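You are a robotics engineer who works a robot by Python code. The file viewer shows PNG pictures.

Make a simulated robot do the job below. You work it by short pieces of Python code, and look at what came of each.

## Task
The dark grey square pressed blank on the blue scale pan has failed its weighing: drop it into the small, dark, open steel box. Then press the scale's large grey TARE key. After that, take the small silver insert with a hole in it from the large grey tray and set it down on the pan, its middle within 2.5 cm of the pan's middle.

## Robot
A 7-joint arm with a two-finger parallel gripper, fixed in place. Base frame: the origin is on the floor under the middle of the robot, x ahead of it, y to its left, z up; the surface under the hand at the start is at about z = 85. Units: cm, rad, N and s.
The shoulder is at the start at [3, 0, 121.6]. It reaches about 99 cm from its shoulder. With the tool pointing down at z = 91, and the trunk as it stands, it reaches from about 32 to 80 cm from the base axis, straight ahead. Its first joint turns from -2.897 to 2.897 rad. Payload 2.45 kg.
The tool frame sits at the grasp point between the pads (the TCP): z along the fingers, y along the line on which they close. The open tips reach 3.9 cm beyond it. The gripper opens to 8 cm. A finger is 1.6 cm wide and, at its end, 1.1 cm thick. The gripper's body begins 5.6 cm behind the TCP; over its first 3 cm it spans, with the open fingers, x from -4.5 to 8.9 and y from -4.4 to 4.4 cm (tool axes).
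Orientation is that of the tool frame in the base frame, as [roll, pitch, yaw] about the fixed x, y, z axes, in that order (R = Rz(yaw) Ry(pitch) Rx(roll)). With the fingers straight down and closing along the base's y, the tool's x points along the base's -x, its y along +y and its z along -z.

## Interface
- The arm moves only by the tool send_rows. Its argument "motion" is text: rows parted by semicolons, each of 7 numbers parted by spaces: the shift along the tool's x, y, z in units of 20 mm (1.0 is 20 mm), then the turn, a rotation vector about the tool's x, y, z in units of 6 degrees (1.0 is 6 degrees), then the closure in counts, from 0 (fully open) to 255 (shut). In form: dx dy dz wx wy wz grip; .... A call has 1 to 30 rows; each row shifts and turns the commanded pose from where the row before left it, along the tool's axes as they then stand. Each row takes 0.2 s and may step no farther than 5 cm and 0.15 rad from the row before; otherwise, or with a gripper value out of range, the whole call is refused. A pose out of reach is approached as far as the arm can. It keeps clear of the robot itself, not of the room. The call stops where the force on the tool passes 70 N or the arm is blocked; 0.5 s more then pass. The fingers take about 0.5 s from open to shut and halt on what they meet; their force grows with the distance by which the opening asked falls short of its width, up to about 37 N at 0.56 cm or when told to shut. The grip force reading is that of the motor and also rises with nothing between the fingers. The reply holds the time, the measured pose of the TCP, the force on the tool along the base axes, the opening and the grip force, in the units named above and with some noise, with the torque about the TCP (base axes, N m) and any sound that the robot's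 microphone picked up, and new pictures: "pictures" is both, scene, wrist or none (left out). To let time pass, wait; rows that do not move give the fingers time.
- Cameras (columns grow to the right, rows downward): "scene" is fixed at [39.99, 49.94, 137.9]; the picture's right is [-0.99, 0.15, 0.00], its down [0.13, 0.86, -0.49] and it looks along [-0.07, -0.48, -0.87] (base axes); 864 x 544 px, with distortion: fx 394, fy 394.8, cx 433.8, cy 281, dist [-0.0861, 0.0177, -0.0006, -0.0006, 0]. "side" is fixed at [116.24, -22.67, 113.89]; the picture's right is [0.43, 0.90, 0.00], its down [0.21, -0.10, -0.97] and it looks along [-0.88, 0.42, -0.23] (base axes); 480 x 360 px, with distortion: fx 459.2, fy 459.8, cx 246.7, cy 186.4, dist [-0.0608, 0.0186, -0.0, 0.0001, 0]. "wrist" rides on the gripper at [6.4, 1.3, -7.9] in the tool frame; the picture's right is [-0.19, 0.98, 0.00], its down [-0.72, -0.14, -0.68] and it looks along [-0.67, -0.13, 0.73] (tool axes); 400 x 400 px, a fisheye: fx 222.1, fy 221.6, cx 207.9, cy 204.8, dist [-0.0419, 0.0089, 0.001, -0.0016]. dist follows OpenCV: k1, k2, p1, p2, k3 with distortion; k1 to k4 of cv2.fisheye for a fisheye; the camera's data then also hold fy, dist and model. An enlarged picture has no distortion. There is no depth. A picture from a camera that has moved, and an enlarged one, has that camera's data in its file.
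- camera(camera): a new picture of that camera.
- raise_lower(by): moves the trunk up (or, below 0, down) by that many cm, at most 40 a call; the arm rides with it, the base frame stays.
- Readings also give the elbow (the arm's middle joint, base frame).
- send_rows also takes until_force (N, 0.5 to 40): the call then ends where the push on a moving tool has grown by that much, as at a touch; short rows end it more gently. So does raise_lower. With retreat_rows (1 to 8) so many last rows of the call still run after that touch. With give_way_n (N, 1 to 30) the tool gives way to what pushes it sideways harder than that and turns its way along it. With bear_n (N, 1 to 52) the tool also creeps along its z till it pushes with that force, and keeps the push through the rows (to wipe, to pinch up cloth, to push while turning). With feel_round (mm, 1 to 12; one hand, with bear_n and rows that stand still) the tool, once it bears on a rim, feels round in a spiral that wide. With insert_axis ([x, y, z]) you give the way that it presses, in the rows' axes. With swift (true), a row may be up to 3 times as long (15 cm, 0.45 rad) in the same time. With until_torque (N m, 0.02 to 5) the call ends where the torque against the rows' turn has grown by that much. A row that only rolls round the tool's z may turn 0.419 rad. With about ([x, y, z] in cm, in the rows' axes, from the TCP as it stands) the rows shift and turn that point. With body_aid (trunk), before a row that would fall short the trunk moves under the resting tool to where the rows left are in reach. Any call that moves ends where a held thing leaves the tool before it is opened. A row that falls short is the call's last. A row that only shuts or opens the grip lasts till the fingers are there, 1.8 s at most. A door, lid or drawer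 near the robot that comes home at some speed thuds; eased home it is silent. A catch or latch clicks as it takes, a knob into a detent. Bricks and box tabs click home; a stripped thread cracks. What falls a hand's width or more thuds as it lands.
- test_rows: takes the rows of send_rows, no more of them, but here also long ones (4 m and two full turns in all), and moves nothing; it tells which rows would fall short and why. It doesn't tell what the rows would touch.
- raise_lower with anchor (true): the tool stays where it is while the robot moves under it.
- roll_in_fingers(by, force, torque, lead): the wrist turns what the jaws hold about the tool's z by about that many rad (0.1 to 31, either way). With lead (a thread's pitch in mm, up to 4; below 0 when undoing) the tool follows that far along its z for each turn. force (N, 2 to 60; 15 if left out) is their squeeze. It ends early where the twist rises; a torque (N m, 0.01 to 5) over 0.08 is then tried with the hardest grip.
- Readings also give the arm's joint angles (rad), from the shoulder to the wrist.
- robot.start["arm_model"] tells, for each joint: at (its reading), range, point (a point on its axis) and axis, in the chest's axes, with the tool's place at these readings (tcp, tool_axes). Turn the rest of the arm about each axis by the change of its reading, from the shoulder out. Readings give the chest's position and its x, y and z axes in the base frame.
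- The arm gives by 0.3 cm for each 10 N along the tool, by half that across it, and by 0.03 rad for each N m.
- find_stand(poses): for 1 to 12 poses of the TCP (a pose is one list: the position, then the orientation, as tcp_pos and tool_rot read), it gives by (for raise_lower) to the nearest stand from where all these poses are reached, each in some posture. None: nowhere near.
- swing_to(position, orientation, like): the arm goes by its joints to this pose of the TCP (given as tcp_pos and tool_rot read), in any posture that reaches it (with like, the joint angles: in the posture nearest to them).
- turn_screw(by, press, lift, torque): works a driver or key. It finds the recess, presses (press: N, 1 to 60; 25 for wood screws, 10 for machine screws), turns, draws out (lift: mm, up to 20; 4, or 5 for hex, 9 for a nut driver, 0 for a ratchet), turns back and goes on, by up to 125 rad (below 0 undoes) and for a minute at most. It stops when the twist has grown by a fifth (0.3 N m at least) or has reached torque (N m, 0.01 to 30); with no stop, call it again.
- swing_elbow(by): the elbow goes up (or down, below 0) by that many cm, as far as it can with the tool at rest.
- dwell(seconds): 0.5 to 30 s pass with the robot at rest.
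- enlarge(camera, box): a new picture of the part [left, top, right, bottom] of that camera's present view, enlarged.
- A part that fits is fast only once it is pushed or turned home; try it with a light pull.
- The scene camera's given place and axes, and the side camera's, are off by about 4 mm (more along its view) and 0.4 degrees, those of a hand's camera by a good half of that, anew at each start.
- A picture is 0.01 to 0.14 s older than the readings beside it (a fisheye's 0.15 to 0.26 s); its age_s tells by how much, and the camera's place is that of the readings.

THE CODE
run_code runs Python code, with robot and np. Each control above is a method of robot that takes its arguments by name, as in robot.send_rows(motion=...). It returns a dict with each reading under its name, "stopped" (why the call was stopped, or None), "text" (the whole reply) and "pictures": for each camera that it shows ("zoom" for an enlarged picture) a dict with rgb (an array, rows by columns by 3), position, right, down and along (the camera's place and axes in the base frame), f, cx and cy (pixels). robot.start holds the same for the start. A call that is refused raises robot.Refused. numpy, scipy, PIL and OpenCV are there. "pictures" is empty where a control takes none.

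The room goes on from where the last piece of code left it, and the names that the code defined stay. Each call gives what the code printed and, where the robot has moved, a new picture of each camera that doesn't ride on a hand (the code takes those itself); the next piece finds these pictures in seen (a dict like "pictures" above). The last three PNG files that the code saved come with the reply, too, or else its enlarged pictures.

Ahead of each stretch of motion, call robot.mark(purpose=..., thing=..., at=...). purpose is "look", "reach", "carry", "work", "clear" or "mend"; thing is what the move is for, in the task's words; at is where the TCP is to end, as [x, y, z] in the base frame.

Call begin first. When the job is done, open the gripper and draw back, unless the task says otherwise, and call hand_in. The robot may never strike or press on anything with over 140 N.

Request:
begin()

```text
The code runs in /workdir/runs/start0.
time_s: 0.0
tcp_pos: [29.48, 33.15, 108.51]
tool_rot: [3.141, -0.001, -3.141]
ft_force: [1.1, -0.2, -0.6]
moment: [-0.01, 0.0, 0.02]
width: 8.01
gripper_force: 0.0
joint angles: [-1.059, 0.38, -0.188, 2.183, 0.124, 0.588, 0.78]
elbow: [12.91, 16.1, 157.52]
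trunk travel left (down, up): [-24.4, 29.6]
chest position: [-0.03, -0.02, 121.55]
chest axes: [[1.0, -0.0002, -0.0003], [0.0002, 1.0, -0.0001], [0.0003, 0.0001, 1.0]]
at 0 s; pictures: scene, side
```

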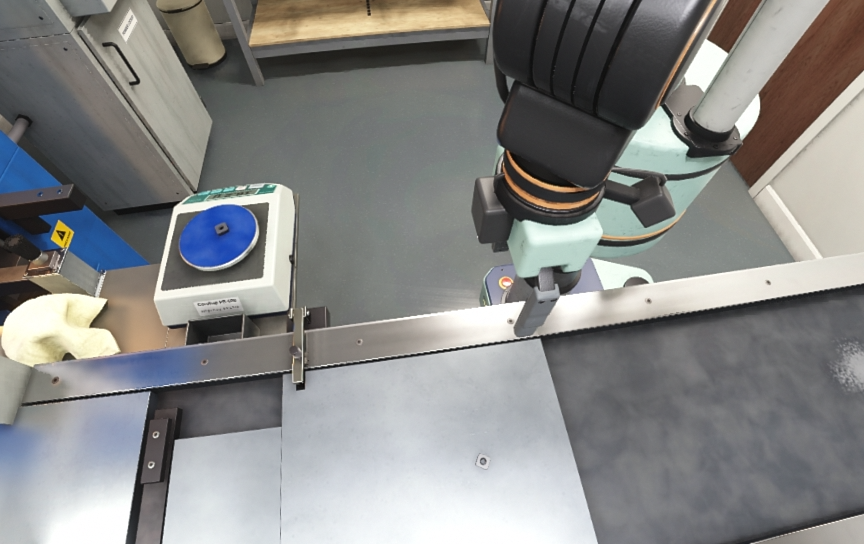

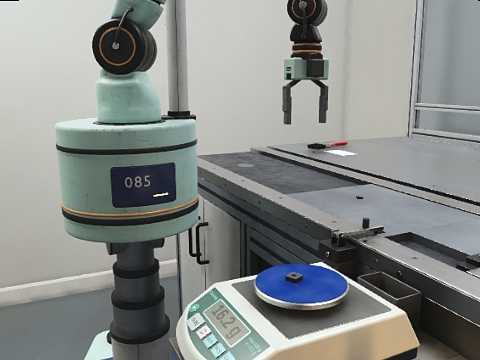

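```python
from PIL import Image
import cv2
print(robot.start.keys())
print(robot.start["arm_model"])
for k,v in robot.start["pictures"].items():
    print(k,{a:b for a,b in v.items() if a!='rgb'})
z1=robot.enlarge(camera="scene",box=[140,170,320,350])
z2=robot.enlarge(camera="side",box=[170,240,330,360])
z3=robot.enlarge(camera="side",box=[290,220,450,340])
for z in (z1,z2,z3):
    print({a:b for a,b in z['pictures']['zoom'].items() if a!='rgb'}, z['pictures']['zoom']['rgb'].shape)
```

```text
dict_keys(['stopped', 'text', 'time_s', 'tcp_pos', 'tool_rot', 'ft_force', 'moment', 'width', 'gripper_force', 'joint angles', 'elbow', 'trunk travel left (down, up)', 'chest position', 'chest axes', 'pictures', 'arm_model'])
{'at': [-1.06011, 0.37978, -0.18884, 2.18323, 0.12444, 0.588, 0.78103], 'range': [[-2.86234, 2.86234], [-1.46608, 2.05949], [-2.56563, 2.56563], [0.03491, 2.56563], [-2.86234, 2.86234], [-2.00713, 2.00713], [-3.00197, 3.00197]], 'point': [[2.97, -0.01, -17.28], [2.97, -0.02, 0.03], [5.17, 3.92, 11.33], [12.72, 15.88, 36.26], [19.42, 23.2, 28.48], [29.47, 33.14, 7.3], [29.48, 33.14, 0.3]], 'axis': [[0.0003, 0.0001, -1.0], [-0.8725, 0.4887, -0.0001], [0.1809, 0.3233, 0.9288], [-0.7717, 0.6322, -0.0697], [0.3949, 0.3903, -0.8317], [-0.7039, 0.7103, -0.0008], [0.001, -0.0002, -1.0]], 'slides': [False, False, False, False, False, False, False], 'tcp': [29.49, 33.14, -13.07], 'tool_axes': [[-1.0, 0.0002, -0.001], [0.0002, 1.0, -0.0002], [0.001, -0.0002, -1.0]]}
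scene {'position': array([ 39.99,  49.94, 137.9 ]), 'right': array([-0.9888,  0.1491,  0.    ]), 'down': array([ 0.1303,  0.8645, -0.4855]), 'along': array([-0.0724, -0.4801, -0.8742]), 'f': 394.0, 'cx': 433.8, 'cy': 281.0, 'fy': 394.8, 'dist': array([-0.0861,  0.0177, -0.0006, -0.0006,  0.    ]), 'model': 'radial', 'age_s': 0.036}
wrist {'position': array([ 23.21,  34.39, 116.34]), 'right': array([0.1934, 0.9812, 0.0013]), 'down': array([ 0.7174, -0.1423,  0.6819]), 'along': array([ 0.6692, -0.1309, -0.7314]), 'f': 222.1, 'cx': 207.9, 'cy': 204.8, 'fy': 221.6, 'dist': array([-0.0419,  0.0089,  0.001 , -0.0016]), 'model': 'fisheye', 'age_s': 0.191}
side {'position': array([116.24, -22.67, 113.89]), 'right': array([0.4301, 0.9028, 0.    ]), 'down': array([ 0.2066, -0.0984, -0.9735]), 'along': array([-0.8788,  0.4186, -0.2289]), 'f': 459.2, 'cx': 246.7, 'cy': 186.4, 'fy': 459.8, 'dist': array([-0.0608,  0.0186, -0.    ,  0.0001,  0.    ]), 'model': 'radial', 'age_s': 0.049}
{'position': array([ 39.99,  49.94, 137.9 ]), 'right': array([-0.9888,  0.1491,  0.    ]), 'down': array([ 0.1303,  0.8645, -0.4855]), 'along': array([-0.0724, -0.4801, -0.8742]), 'f': 1134.2, 'cx': 1041.9, 'cy': 335.3, 'age_s': 0.036} (544, 864, 3)
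{'position': array([116.24, -22.67, 113.89]), 'right': array([0.4301, 0.9028, 0.    ]), 'down': array([ 0.2066, -0.0984, -0.9735]), 'along': array([-0.8788,  0.4186, -0.2289]), 'f': 1353.0, 'cx': 230.1, 'cy': -158.0, 'age_s': 0.049} (358, 480, 3)
{'position': array([116.24, -22.67, 113.89]), 'right': array([0.4301, 0.9028, 0.    ]), 'down': array([ 0.2066, -0.0984, -0.9735]), 'along': array([-0.8788,  0.4186, -0.2289]), 'f': 1342.7, 'cx': -125.9, 'cy': -98.3, 'age_s': 0.049} (358, 480, 3)
at 0 s; pictures: 002_zoom.png, 003_zoom.png, 004_zoom.png
```

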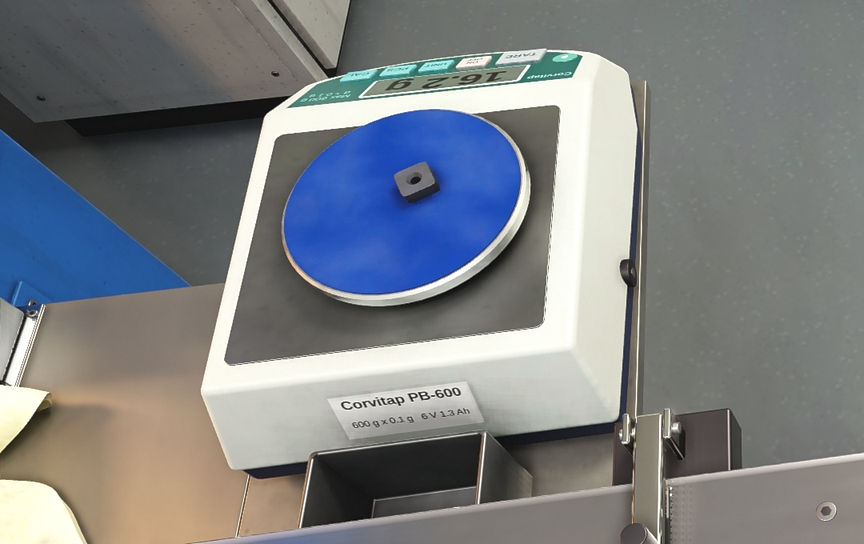

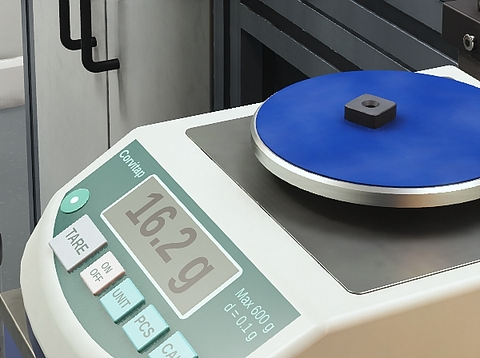

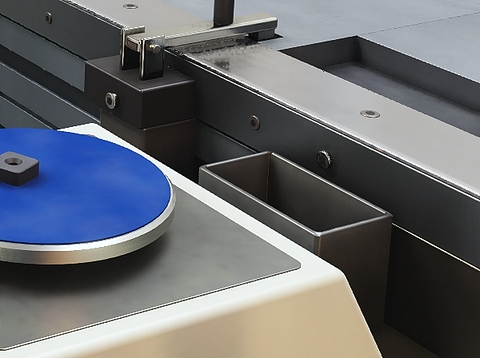

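```python
Z={}
def zoom(name,cam,box):
    z=robot.enlarge(camera=cam,box=box)['pictures']['zoom']
    Z[name]=z
    return z
def ray(p,u,v):
    f=p['f']; fy=p.get('fy',f)
    K=np.array([[f,0,p['cx']],[0,fy,p['cy']],[0,0,1.]])
    pt=np.array([[[u,v]]],float)
    if p.get('model')=='fisheye':
        x,y=cv2.fisheye.undistortPoints(pt,K,np.array(p['dist'],float))[0,0]
    elif p.get('model')=='radial':
        x,y=cv2.undistortPoints(pt,K,np.array(p['dist'],float))[0,0]
    else:
        x,y=(u-p['cx'])/f,(v-p['cy'])/fy
    d=x*np.array(p['right'])+y*np.array(p['down'])+np.array(p['along'])
    return np.array(p['position'],float),d/np.linalg.norm(d)
def tri(*rays):
    A=np.zeros((3,3));b=np.zeros(3)
    for o,d in rays:
        M=np.eye(3)-np.outer(d,d);A+=M;b+=M@o
    P=np.linalg.solve(A,b)
    return P,[float(np.linalg.norm(np.cross(P-o,d))) for o,d in rays]
def onz(r,z):
    o,d=r;return o+d*(z-o[2])/d[2]
def proj(p,P):
    q=np.array(P,float)-np.array(p['position'])
    c=np.array([q@p['right'],q@p['down'],q@p['along']])
    f=p['f']; fy=p.get('fy',f)
    K=np.array([[f,0,p['cx']],[0,fy,p['cy']],[0,0,1.]])
    if p.get('model')=='fisheye':
        return cv2.fisheye.projectPoints(c.reshape(1,1,3),np.zeros(3),np.zeros(3),K,np.array(p['dist'],float))[0][0,0]
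    D=np.array(p['dist'],float) if p.get('model')=='radial' else np.zeros(5)
    return cv2.projectPoints(c.reshape(1,1,3),np.zeros(3),np.zeros(3),K,D)[0][0,0]
def save(name,p,scale=1):
    im=Image.fromarray(p['rgb'])
    if scale!=1: im=im.resize((int(im.width*scale),int(im.height*scale)),Image.LANCZOS)
    im.save(name+'.png')
Z['s_scale']=z1['pictures']['zoom'];Z['d_scale']=z2['pictures']['zoom'];Z['d_box']=z3['pictures']['zoom']
save('a',zoom('s_blank','scene',[180,175,290,250]))
save('b',zoom('d_blank','side',[254,247,334,307]),2)
save('c',robot.start['pictures']['wrist'],2)
```

```text
at 0 s; pictures: a.png, b.png, c.png
```

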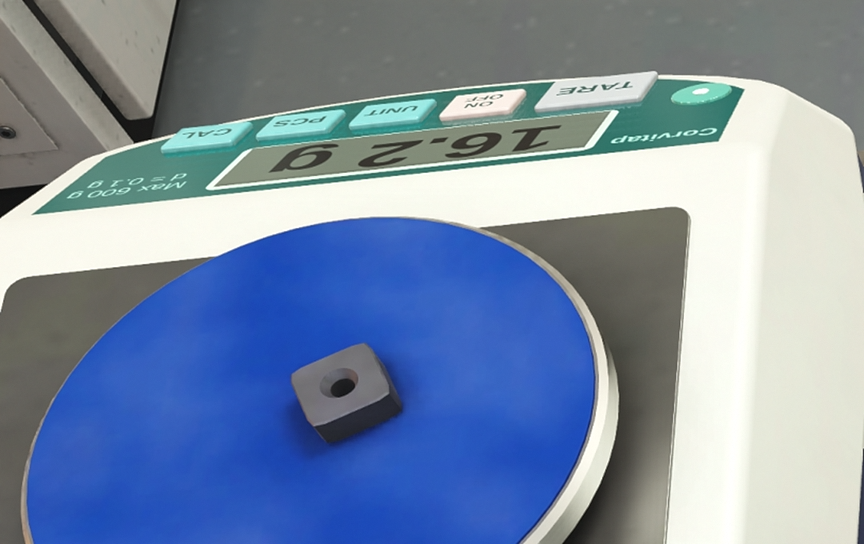

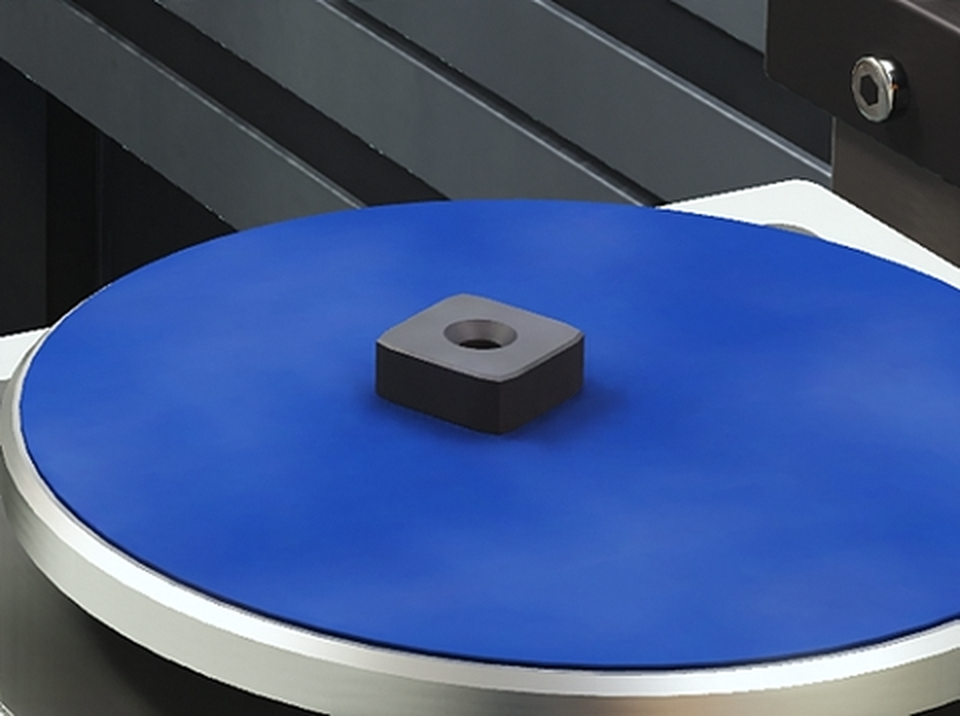

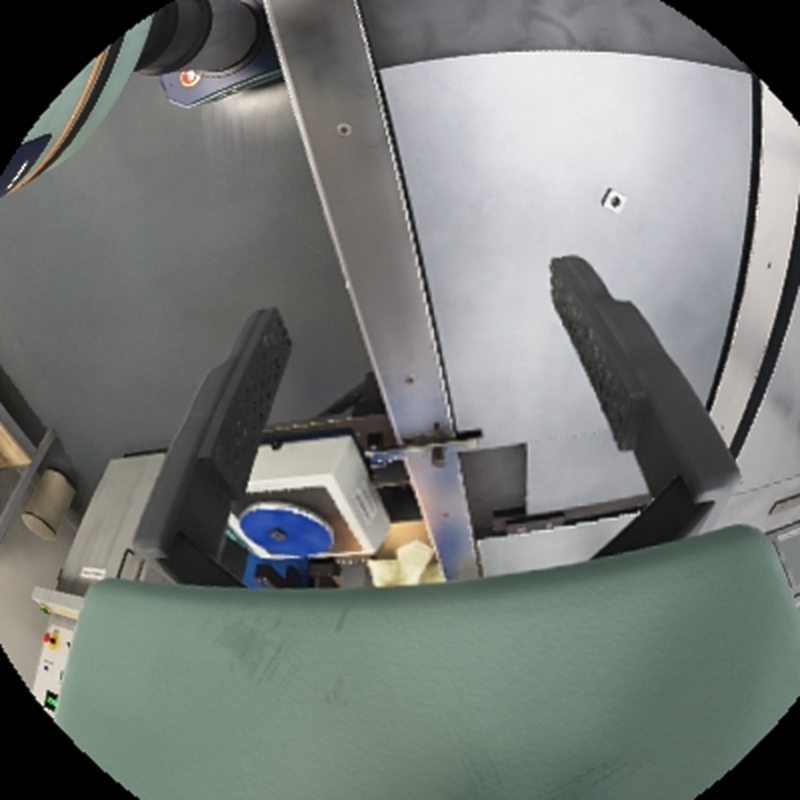

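```python
def R2(name,u,v,s=1): return ray(Z[name],(u+.5)/s-.5,(v+.5)/s-.5)
print('blank top',tri(R2('s_blank',339,383),R2('d_blank',481,334,2)))
save('a',zoom('s_ins','scene',[443,436,523,486]))
save('b',zoom('d_key','side',[172,285,252,345]),2)
save('c',zoom('d_ins','side',[325,180,405,240]),2)
```

```text
blank top (array([67.9255928 ,  7.70308228, 88.31703464]), [0.32665045133830706, 0.32665045133829557])
at 0 s; pictures: a.png, b.png, c.png
```

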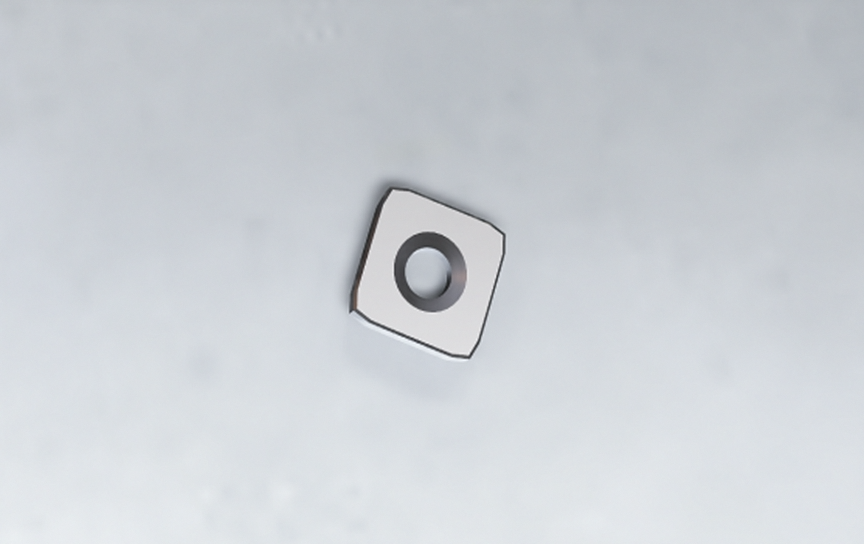

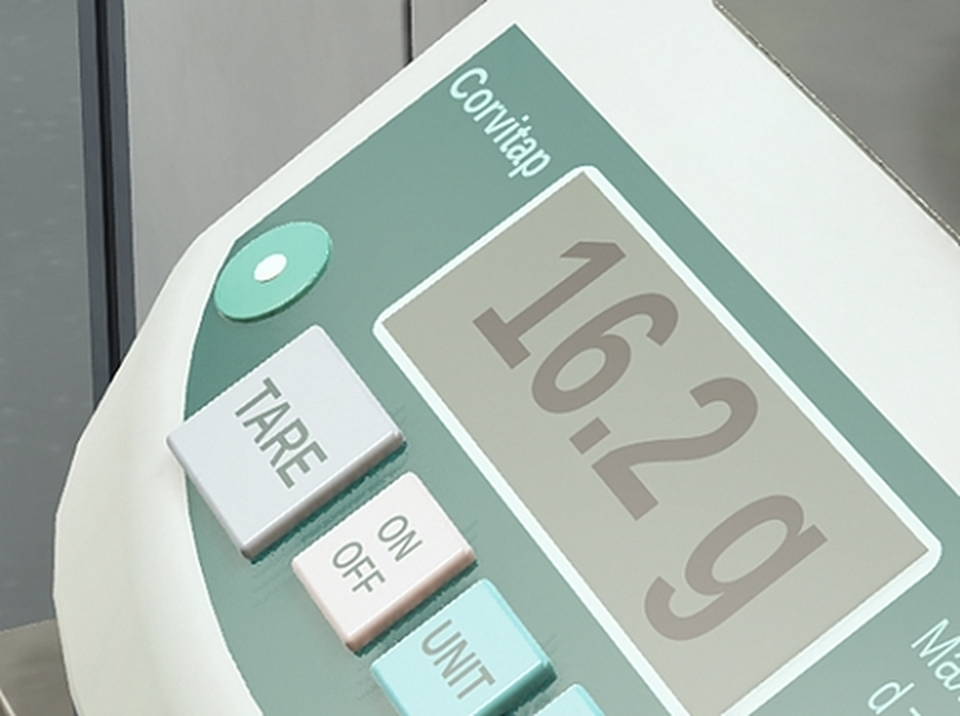

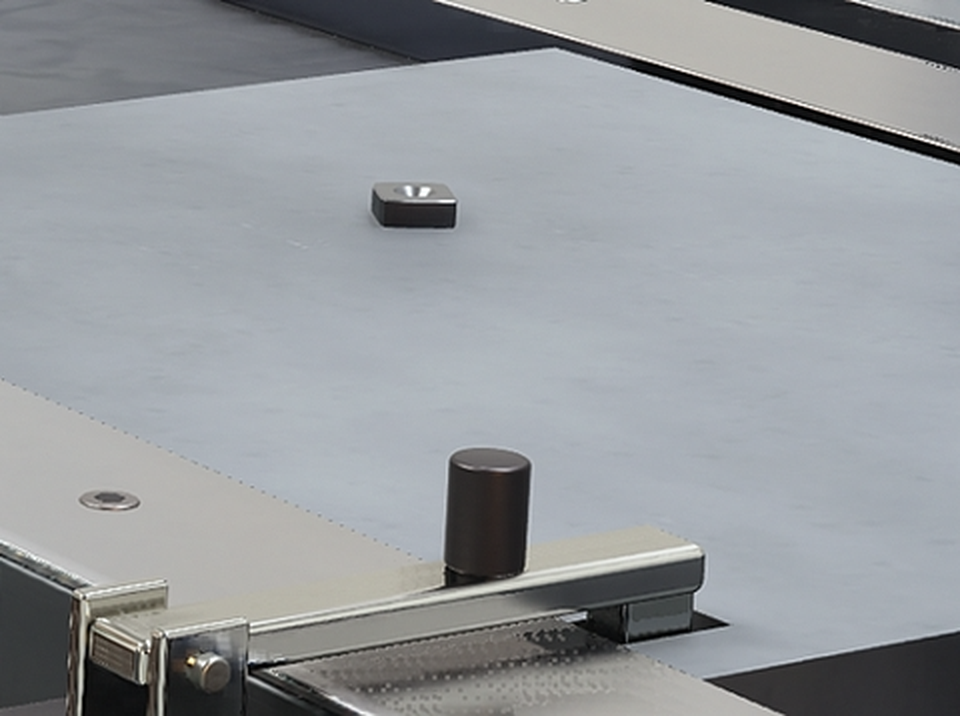

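```python
np.set_printoptions(precision=3,suppress=True)
W0=robot.start['pictures']['wrist']
print('ins top',tri(R2('s_ins',430,271),R2('d_ins',414,190,2)))
print('ins top w',tri(R2('s_ins',430,271),R2('d_ins',414,190,2),ray(W0,307.5,100)))
# key corners: side (x2) and scene
kc=[((316,324),(657,72)),((404,436),(553,82)),((245,552),(535,104)),((166,440),(641,95))]
kc=[((316,324),(641,95)),((404,436),(535,104)),((245,552),(553,81)),((166,440),(657,71))]
for d,s in kc: print('key',tri(R2('d_key',*d,2),R2('s_blank',*s)))
print('dot',tri(R2('d_key',269,267,2),R2('s_blank',701,91)))
print('panel corner',tri(R2('d_key',515,24,2),R2('s_blank',719,141)))
print('disp',tri(R2('d_key',584,166,2),R2('s_blank',594,148)),tri(R2('d_key',373,326,2),R2('s_blank',619,110)),tri(R2('d_key',942,550,2),R2('s_blank',205,189)))
# box
for d,s in [((200,167),(486,431)),((319,235),(310,453))]: print('box',tri(R2('d_box',*d),R2('s_scale',*s)))
save('a',zoom('w_ins','wrist',[272,65,342,135]),2)
save('b',zoom('w_scale','wrist',[105,200,225,300]),2)
save('c',zoom('d_grip','side',[265,65,345,130]),2)
```

```text
ins top (array([33.293, 46.923, 86.866]), [0.42858311455595804, 0.4285831145559433])
ins top w (array([33.119, 47.001, 86.756]), [0.5038889452793535, 0.390585342731153, 0.1892660989887374])
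key (array([63.837, -4.633, 83.718]), [0.23759407464041704, 0.23759407464042614])
key (array([66.562, -4.633, 83.762]), [0.1973988921769685, 0.19739889217695467])
key (array([66.6  , -6.417, 82.818]), [0.25659891690988473, 0.25659891690987613])
key (array([63.894, -6.431, 82.746]), [0.2456014453195356, 0.24560144531951345])
dot (array([62.297, -4.633, 83.66 ]), [0.2652117897083802, 0.26521178970837833])
panel corner (array([61.035, -1.087, 85.411]), [0.25246377737237935, 0.2524637773723834])
disp (array([64.255, -1.536, 85.168]), [0.23847097961465805, 0.23847097961467714]) (array([64.328, -4.116, 83.807]), [0.25461439789349244, 0.25461439789350654]) (array([73.637, -1.5  , 85.364]), [0.3260357460853281, 0.3260357460853374])
box (array([64.628, 21.367, 84.062]), [0.4118579770858618, 0.41185797708585836])
box (array([73.308, 21.391, 84.218]), [0.42822758855011045, 0.42822758855010046])
at 0 s; pictures: a.png, b.png, c.png
```

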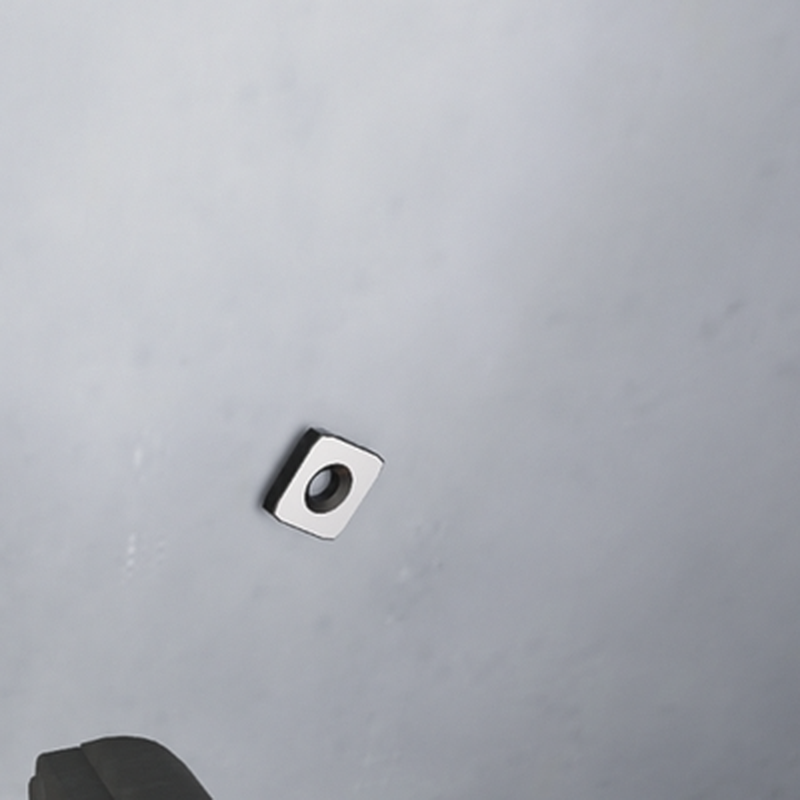

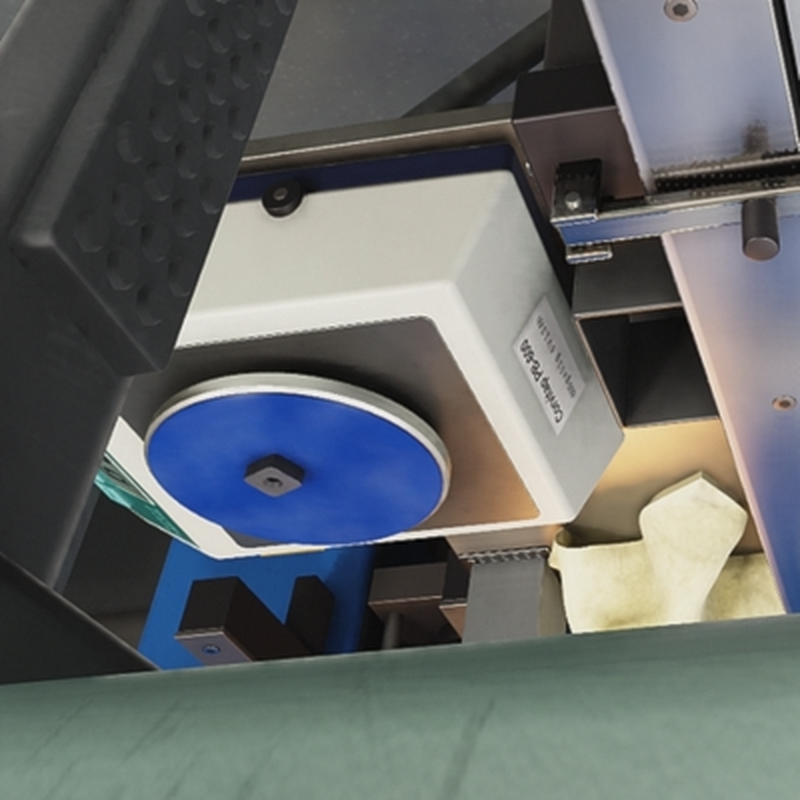

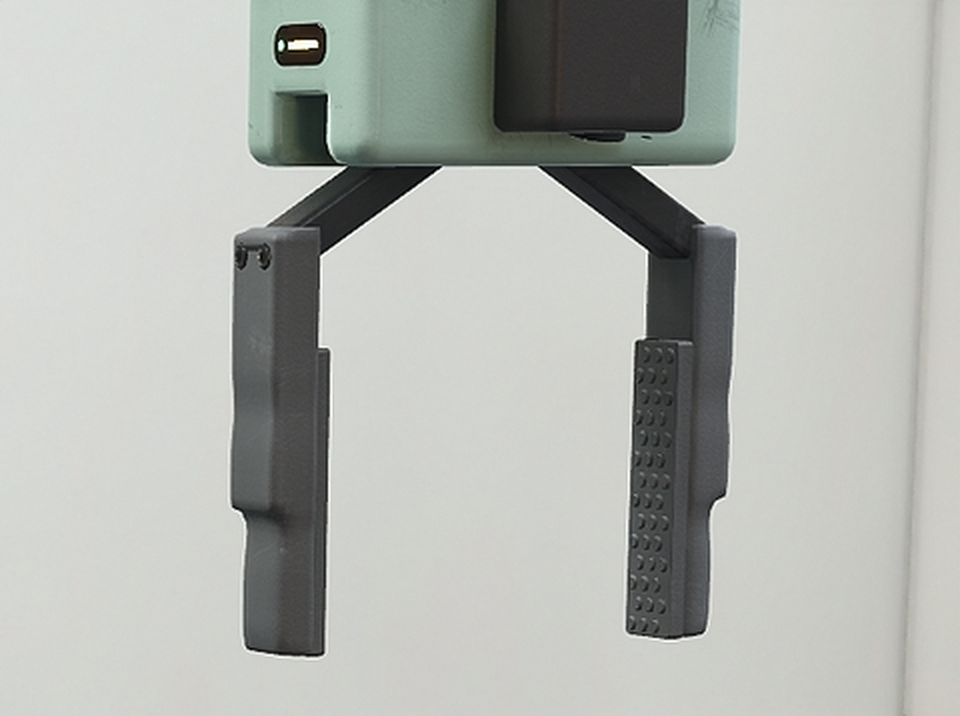

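```python
from scipy.spatial.transform import Rotation as Rot
def pose(r): return np.array(r['tcp_pos'],float),Rot.from_euler('xyz',r['tool_rot']).as_matrix()
p0,R0=pose(robot.start)
for sx in (-.8,.8):
  for sy in (-4,4):
    P=p0+R0@np.array([sx,sy,3.9]);print(sx,sy,P,(proj(Z['d_grip'],P)+.5)*2-.5)
zz=zoom('s_grip','scene',[485,270,595,345])
for sx in (-.8,.8):
  for sy in (-4,4,5.1):
    P=p0+R0@np.array([sx,sy,3.9]);print(sx,sy,P,proj(zz,P))
save('a',zz)
save('b',zoom('s_left','scene',[0,150,340,400]))
save('c',zoom('d_box2','side',[350,258,430,318]),2)
```

```text
-0.8 -4 [ 30.278  29.153 104.607] [335.158 635.438]
-0.8 4 [ 30.274  37.153 104.612] [671.358 619.503]
0.8 -4 [ 28.678  29.152 104.608] [293.981 628.646]
0.8 4 [ 28.674  37.152 104.613] [626.968 613.145]
-0.8 -4 [ 30.278  29.153 104.607] [ 122.601 -137.799]
-0.8 4 [ 30.274  37.153 104.612] [265.565 380.24 ]
-0.8 5.1 [ 30.273  38.253 104.612] [287.65  460.266]
0.8 -4 [ 28.678  29.152 104.608] [ 232.849 -151.99 ]
0.8 4 [ 28.674  37.152 104.613] [387.112 362.885]
0.8 5.1 [ 28.673  38.252 104.614] [410.934 442.394]
at 0 s; pictures: a.png, b.png, c.png
```

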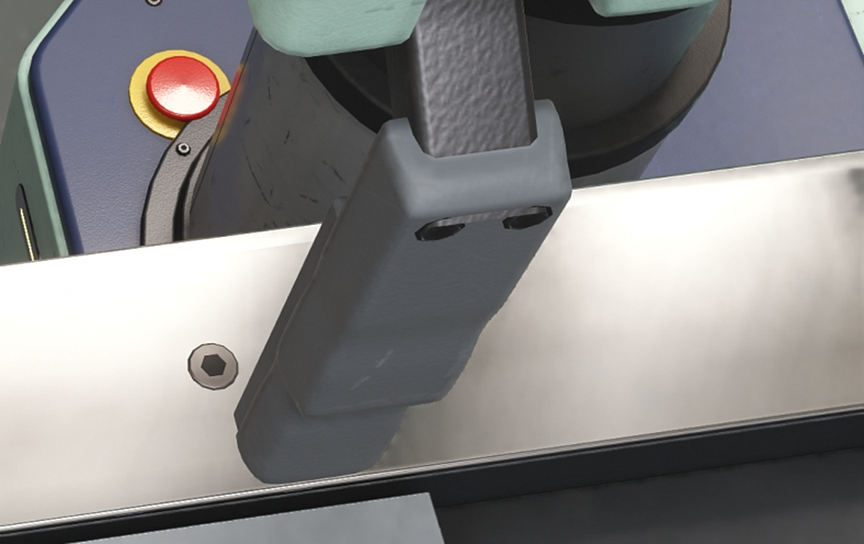

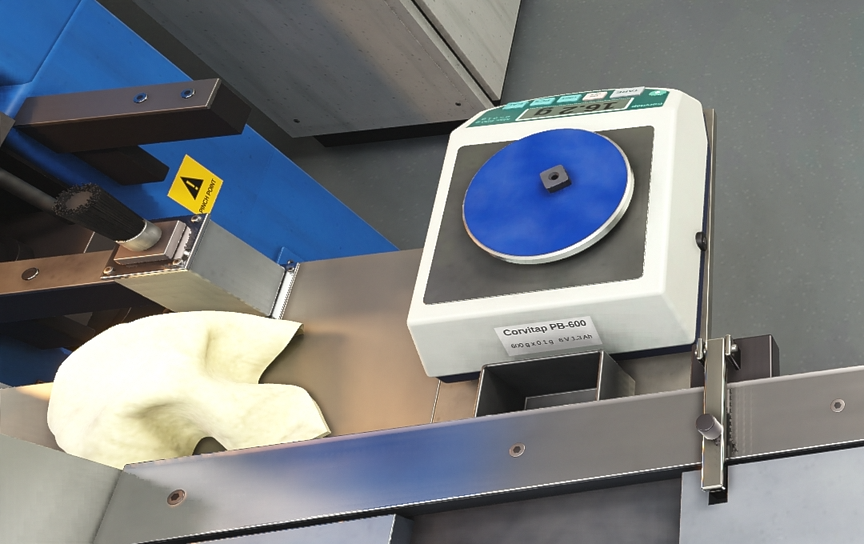

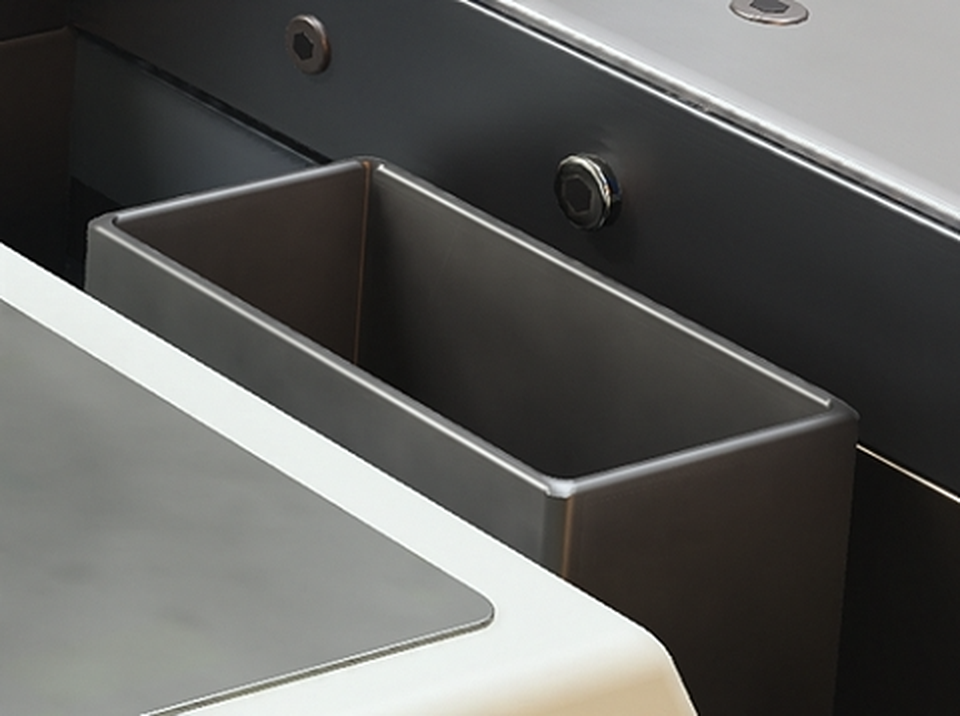

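```python
from scipy.optimize import least_squares
TOOL={'w_ins':(p0,R0),'w_scale':(p0,R0)}
def camof(n): return {'s':0,'d':1,'w':2}[n[0]]
def cray(x,n,u,v,s=1):
    o,d=R2(n,u,v,s); c=camof(n); t=x[6*c:6*c+3]; w=x[6*c+3:6*c+6]
    p=Z[n]; A=np.c_[p['right'],p['down'],p['along']]
    if c==2: A=TOOL[n][1]
    return o+A@t, Rot.from_rotvec(A@w).apply(d)
OBS={
 'blank':[('s_blank',339,383,1),('d_blank',481,334,2),('w_scale',273,481,2)],
 'ins':[('s_ins',430,271,1),('d_ins',414,190,2),('w_ins',328,488,2)],
 'dot':[('d_key',269,267,2),('s_blank',701,91,1)],
 'pc':[('d_key',515,24,2),('s_blank',719,141,1)],
 'di3':[('d_key',942,550,2),('s_blank',205,189,1)],
 'box1':[('d_box2',100,221,2),('s_scale',485,432,1),('w_scale',575,316,2)],
 'box2':[('d_box2',561,489,2),('s_scale',311,454,1)],
 'knob':[('d_ins',490,460,2),('s_left',704,421,1),('w_scale',763,248,2)],
 'screw':[('d_box',370,114,1),('s_left',517,450,1),('w_scale',784,403,2)],
 'screw2':[('d_ins',109,499,2),('s_scale',826,511,1),('w_scale',680,8,2)],
 'plate':[('d_box2',494,611,2),('s_scale',224,364,1),('w_scale',540,517,2)],
}
for i,(d,s) in enumerate(kc): OBS['k%d'%i]=[('d_key',*d,2),('s_blank',*s,1)]
KNOWN=[(p0+R0@np.array([-.8,-4,3.9]),('d_grip',326,655,2),.08),(p0+R0@np.array([-.8,4,3.9]),('d_grip',668,639,2),.08),(p0+R0@np.array([.8,4,3.9]),('d_grip',625,633,2),.08),
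       (p0+R0@np.array([-.8,4,3.9]),('s_grip',234,413,1),.1)]
def BA():
    names=list(OBS)
    X0=np.concatenate([np.zeros(18)]+[tri(*[R2(*o) for o in OBS[n]])[0] for n in names])
    def res(x):
        r=[]
        for c,(st,sw) in enumerate([([.4,.4,.7],.007),([.4,.4,.7],.007),([.2,.2,.25],.004)]):
            r+=list(x[6*c:6*c+3]/np.array(st))+list(x[6*c+3:6*c+6]/sw)
        for i,n in enumerate(names):
            P=x[18+3*i:21+3*i]
            for ob in OBS[n]:
                o,d=cray(x,*ob); sg=.04 if ob[0][0]!='w' else .03+.002*np.linalg.norm(P-o)
                r+=list(np.cross(P-o,d)/sg)
        for P,ob,sg in KNOWN:
            o,d=cray(x,*ob); r+=list(np.cross(P-o,d)/sg)
        return np.array(r)
    s=least_squares(res,X0)
    C=np.linalg.inv(s.jac.T@s.jac); sd=np.sqrt(np.diag(C))
    PT={n:s.x[18+3*i:21+3*i] for i,n in enumerate(names)}
    print('cost',s.cost,'cam',s.x[:18].reshape(3,6))
    for i,n in enumerate(names): print(n,PT[n],sd[18+3*i:21+3*i],np.array([np.linalg.norm(np.cross(PT[n]-cray(s.x,*ob)[0],cray(s.x,*ob)[1])) for ob in OBS[n]]))
    return s.x[:18],PT
CX,PT=BA()
zb=PT['box1'][2]
print('box corners',[onz(cray(CX,'d_box2',u,v,2),zb) for u,v in [(100,221),(561,489),(850,411),(367,160)]])
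zt=PT['blank'][2]
bs=np.array([onz(cray(CX,'s_blank',u,v),zt) for u,v in [(290,374),(365,343),(391,393),(313,426)]]);print(bs)
bd=np.array([onz(cray(CX,'d_blank',u,v,2),zt) for u,v in [(377,342),(459,292),(584,333),(500,381)]]);print(bd)
ins=np.array([onz(cray(CX,'s_ins',u,v),PT['ins'][2]) for u,v in [(391,187),(506,234),(470,358),(354,310)]]);print(ins)
for q in (bs,bd,ins):
    e=np.roll(q,-1,0)-q; print(np.linalg.norm(e,axis=1),np.degrees(np.arctan2(e[:,1],e[:,0])))
```

```text
cost 7.9216526337270645 cam [[ 0.315 -0.234  0.441  0.003  0.005 -0.002]
 [-0.008 -0.192 -0.011  0.002  0.001  0.   ]
 [-0.104 -0.021  0.109 -0.001 -0.    -0.001]]
blank [67.122  7.889 88.424] [0.255 0.197 0.158] [0.004 0.001 0.045]
ins [32.962 46.777 87.306] [0.113 0.124 0.128] [0.015 0.016 0.031]
dot [61.49  -4.508 83.743] [0.253 0.247 0.185] [0.026 0.026]
pc [60.236 -0.934 85.529] [0.239 0.228 0.172] [0.008 0.008]
di3 [72.802 -1.355 85.362] [0.3   0.245 0.186] [0.023 0.023]
box1 [63.996 21.513 84.226] [0.229 0.159 0.16 ] [0.033 0.028 0.07 ]
box2 [72.552 21.487 84.281] [0.273 0.178 0.176] [0.009 0.009]
knob [54.606 30.442 89.881] [0.171 0.118 0.126] [0.006 0.019 0.113]
screw [67.589 29.521 87.13 ] [0.239 0.151 0.161] [0.005 0.008 0.047]
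screw2 [46.531 29.489 87.088] [0.141 0.111 0.123] [0.002 0.008 0.041]
plate [76.743 16.476 85.879] [0.298 0.195 0.178] [0.025 0.025 0.007]
k0 [63.023 -4.507 83.787] [0.26  0.249 0.186] [0.007 0.007]
k1 [65.739 -4.508 83.806] [0.272 0.251 0.188] [0.058 0.058]
k2 [65.776 -6.309 82.849] [0.277 0.26  0.194] [0.006 0.006]
k3 [63.079 -6.321 82.802] [0.265 0.258 0.192] [0.005 0.005]
box corners [array([64.02 , 21.535, 84.226]), array([72.479, 21.574, 84.226]), array([72.446, 26.255, 84.226]), array([64.004, 26.11 , 84.226])]
[[68.232  7.478 88.424]
 [66.674  6.826 88.424]
 [65.944  8.347 88.424]
 [67.55   9.027 88.424]]
[[66.8    6.709 88.424]
 [66.004  8.27  88.424]
 [67.603  8.96  88.424]
 [68.297  7.419 88.424]]
[[33.235 45.851 87.306]
 [32.025 46.536 87.306]
 [32.714 47.734 87.306]
 [33.92  47.053 87.306]]
[1.689 1.687 1.744 1.693] [-157.306  115.62    22.968  -66.233]
[1.752 1.742 1.69  1.657] [ 117.023   23.354  -65.762 -154.607]
[1.39  1.382 1.385 1.383] [ 150.468   60.09   -29.481 -119.691]
at 0 s; pictures: none, as the robot has not moved
```

```python
from scipy.spatial.transform import Slerp
from scipy.interpolate import BPoly
RD=np.diag([-1.,1,-1])
def Ryaw(deg,tilt=0): return Rot.from_euler('x',tilt,degrees=True).as_matrix()@Rot.from_euler('z',deg,degrees=True).as_matrix()@RD
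def cnt(w): return int(round(255*(1-w/8.0)))
last=robot.start
def torows(p,R,Ps,Rs,Gs):
    rows=[]
    for P,Q,g in zip(Ps,Rs,Gs):
        d=R.T@(P-p)/2; w=np.degrees(Rot.from_matrix(R.T@Q).as_rotvec())/6
        rows.append(' '.join('%.4f'%v for v in (*d,*w))+' %d'%g); p,R=P,Q
    return '; '.join(rows)
def plan(ctrl,Rg,g0,g1=None,vmax=4.5,wmax=.135,n=None,gspan=(.1,.7),rspan=(0,1),start=None):
    p,R=start if start else pose(last)
    g1=g0 if g1 is None else g1
    C=np.array([p]+[np.array(c,float) for c in ctrl])
    B=BPoly(C[:,None,:],[0,1]); u=np.linspace(0,1,600); X=B(u)
    s=np.r_[0,np.cumsum(np.linalg.norm(np.diff(X,axis=0),axis=1))]
    sl=Slerp([0,1],Rot.from_matrix([R,Rg]))
    t=np.linspace(0,1,400); v=np.sin(np.clip(np.minimum(t,1-t)/.3,0,1)*np.pi/2)+.02; e=np.cumsum(v); e=(e-e[0])/(e[-1]-e[0])
    for N in range(n or 2,31):
        a=np.interp(np.arange(N+1)/N,t,e)
        Ps=B(np.interp(a*s[-1],s,u)); Rs=sl(np.clip((a-rspan[0])/(rspan[1]-rspan[0]),0,1))
        if np.linalg.norm(np.diff(Ps,axis=0),axis=1).max()<=vmax and (Rs[:-1].inv()*Rs[1:]).magnitude().max()<=wmax: break
    Gs=np.round(g0+(g1-g0)*np.clip((np.arange(N+1)/N-gspan[0])/(gspan[1]-gspan[0]),0,1))
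    return torows(p,R,Ps[1:],Rs.as_matrix()[1:],Gs[1:]),Ps
def send(m,**k):
    global last
    last=robot.send_rows(motion=m,**k); print(last['text']); return last
def eul(R): return list(Rot.from_matrix(R).as_euler('xyz'))
nk=np.array([0,-.47,.883]); K0=np.mean([PT['k%d'%i] for i in range(4)],0)
print(robot.find_stand(poses=[[67.1,7.9,92]+eul(Ryaw(-66)),[68.2,23.9,87]+eul(Ryaw(-90)),list(K0+nk*4)+eul(Ryaw(-90,28)),[33,46.8,91]+eul(Ryaw(-30))])['text'])
tgt=[67.12,7.89,96.5]
m,Ps=plan([[55,16,107],[67.12,7.89,103],tgt],Ryaw(-66),0,cnt(3.6),rspan=(0,.95))
print(len(Ps),robot.test_rows(motion=m)['text'])
```

```text
by: -10.0
15 every row is in reach
at 0 s; pictures: scene, side
```

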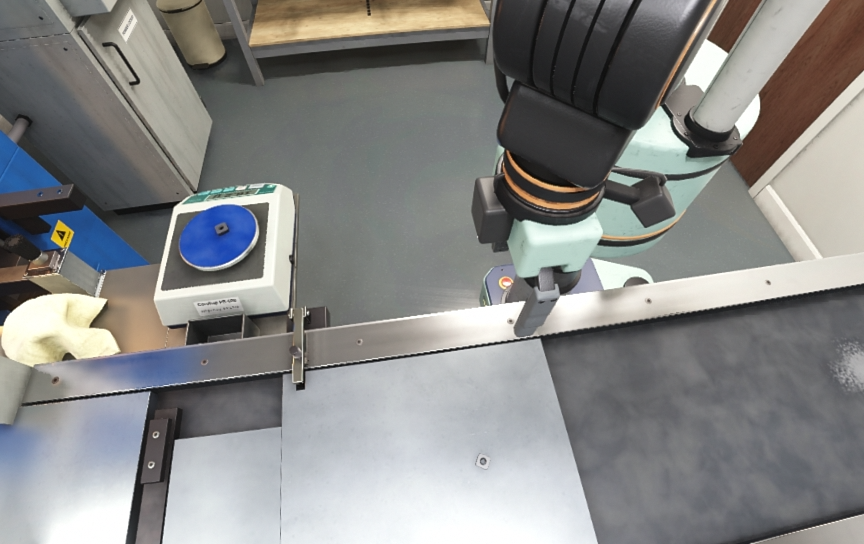

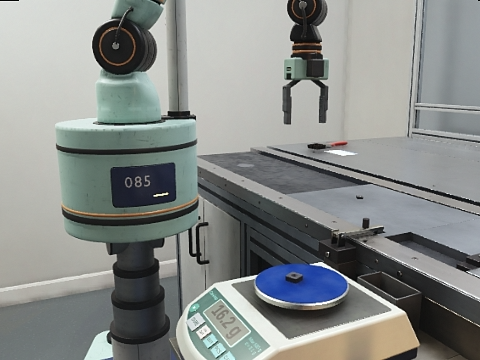

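```python
poses=[(np.array([67.1,7.9,92]),Ryaw(-66)),(np.array([68.2,23.9,86]),Ryaw(-90)),(K0+nk*3.4,Ryaw(-90,28)),(np.array([33,46.8,90.6]),Ryaw(-30)),(np.array([68,9,92]),Ryaw(-30))]
for P,Q in poses: print(P,robot.find_stand(poses=[list(P)+eul(Q)])['text'])
up=np.array([0,0,8.])
seq=[(poses[0][0]+up,poses[0][1]),poses[0],(poses[1][0]+up,poses[1][1]),poses[1],(poses[1][0]+up,poses[1][1]),(poses[2][0]+up,poses[2][1]),poses[2],(poses[2][0]+up,poses[2][1]),(poses[3][0]+up,poses[3][1]),poses[3],(poses[4][0]+up,poses[4][1]),poses[4]]
print(robot.test_rows(motion=torows(p0,R0,[s[0] for s in seq],[s[1] for s in seq],[0]*len(seq)))['text'])
```

```text
[67.1  7.9 92. ] by: 0.0
[68.2 23.9 86. ] by: -10.0
[64.404 -7.009 86.314] by: -10.0
[33.  46.8 90.6] by: 0.0
[68  9 92] by: 0.0
every row is in reach
at 0 s; pictures: scene, side
```

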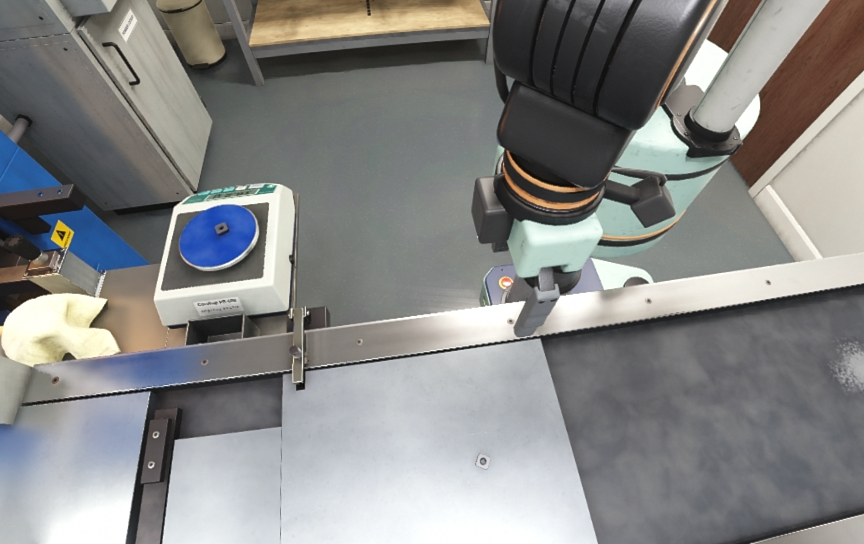

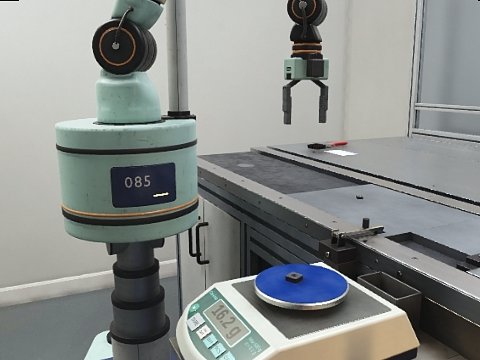

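```python
robot.mark(purpose="reach",thing="dark grey square pressed blank",at=[67.1,7.9,91.8])
G=cnt(3.6)
r=send(m,pictures="wrist")
def wz(name,P,h=35):
    w=robot.camera(camera='wrist')['pictures']['wrist']; u,v=proj(w,P)
    TOOL[name]=pose(last); return zoom(name,'wrist',[int(u-h),int(v-h),int(u+h),int(v+h)])
def fz(name,P,h=40):
    cam={'s':'scene','d':'side'}[name[0]]
    u,v=proj(robot.start['pictures'][cam],P); k=.75 if cam=='side' else .63
    H=360 if cam=='side' else 544
    v=min(v,H-h*k)
    return zoom(name,cam,[int(u-h),int(v-h*k),int(u+h),int(v+h*k)])
save('a',wz('w_b1',PT['blank'],70),2)
save('b',fz('d_b1',[67.1,7.9,90.8],48),2)
save('c',r['pictures']['wrist'],2)
```

```text
time_s: 3.2
tcp_pos: [67.14, 7.88, 96.57]
tool_rot: [-3.14, 0.01, 1.987]
ft_force: [-0.3, -0.2, -0.3]
moment: [0.02, 0.02, -0.01]
width: 3.59
gripper_force: 0.2
joint angles: [-0.365, 1.014, -0.393, 1.4, 0.454, 0.815, 0.981]
elbow: [37.41, 11.51, 139.71]
joints allow a turn about the tool's z of: [2.443, -4.887]
trunk travel left (down, up): [-24.4, 29.6]
chest position: [-0.01, -0.03, 121.55]
chest axes: [[1.0, -0.0002, -0.0004], [0.0002, 1.0, -0.0001], [0.0004, 0.0001, 1.0]]
at 3 s; pictures: scene, side, a.png, b.png, c.png
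```

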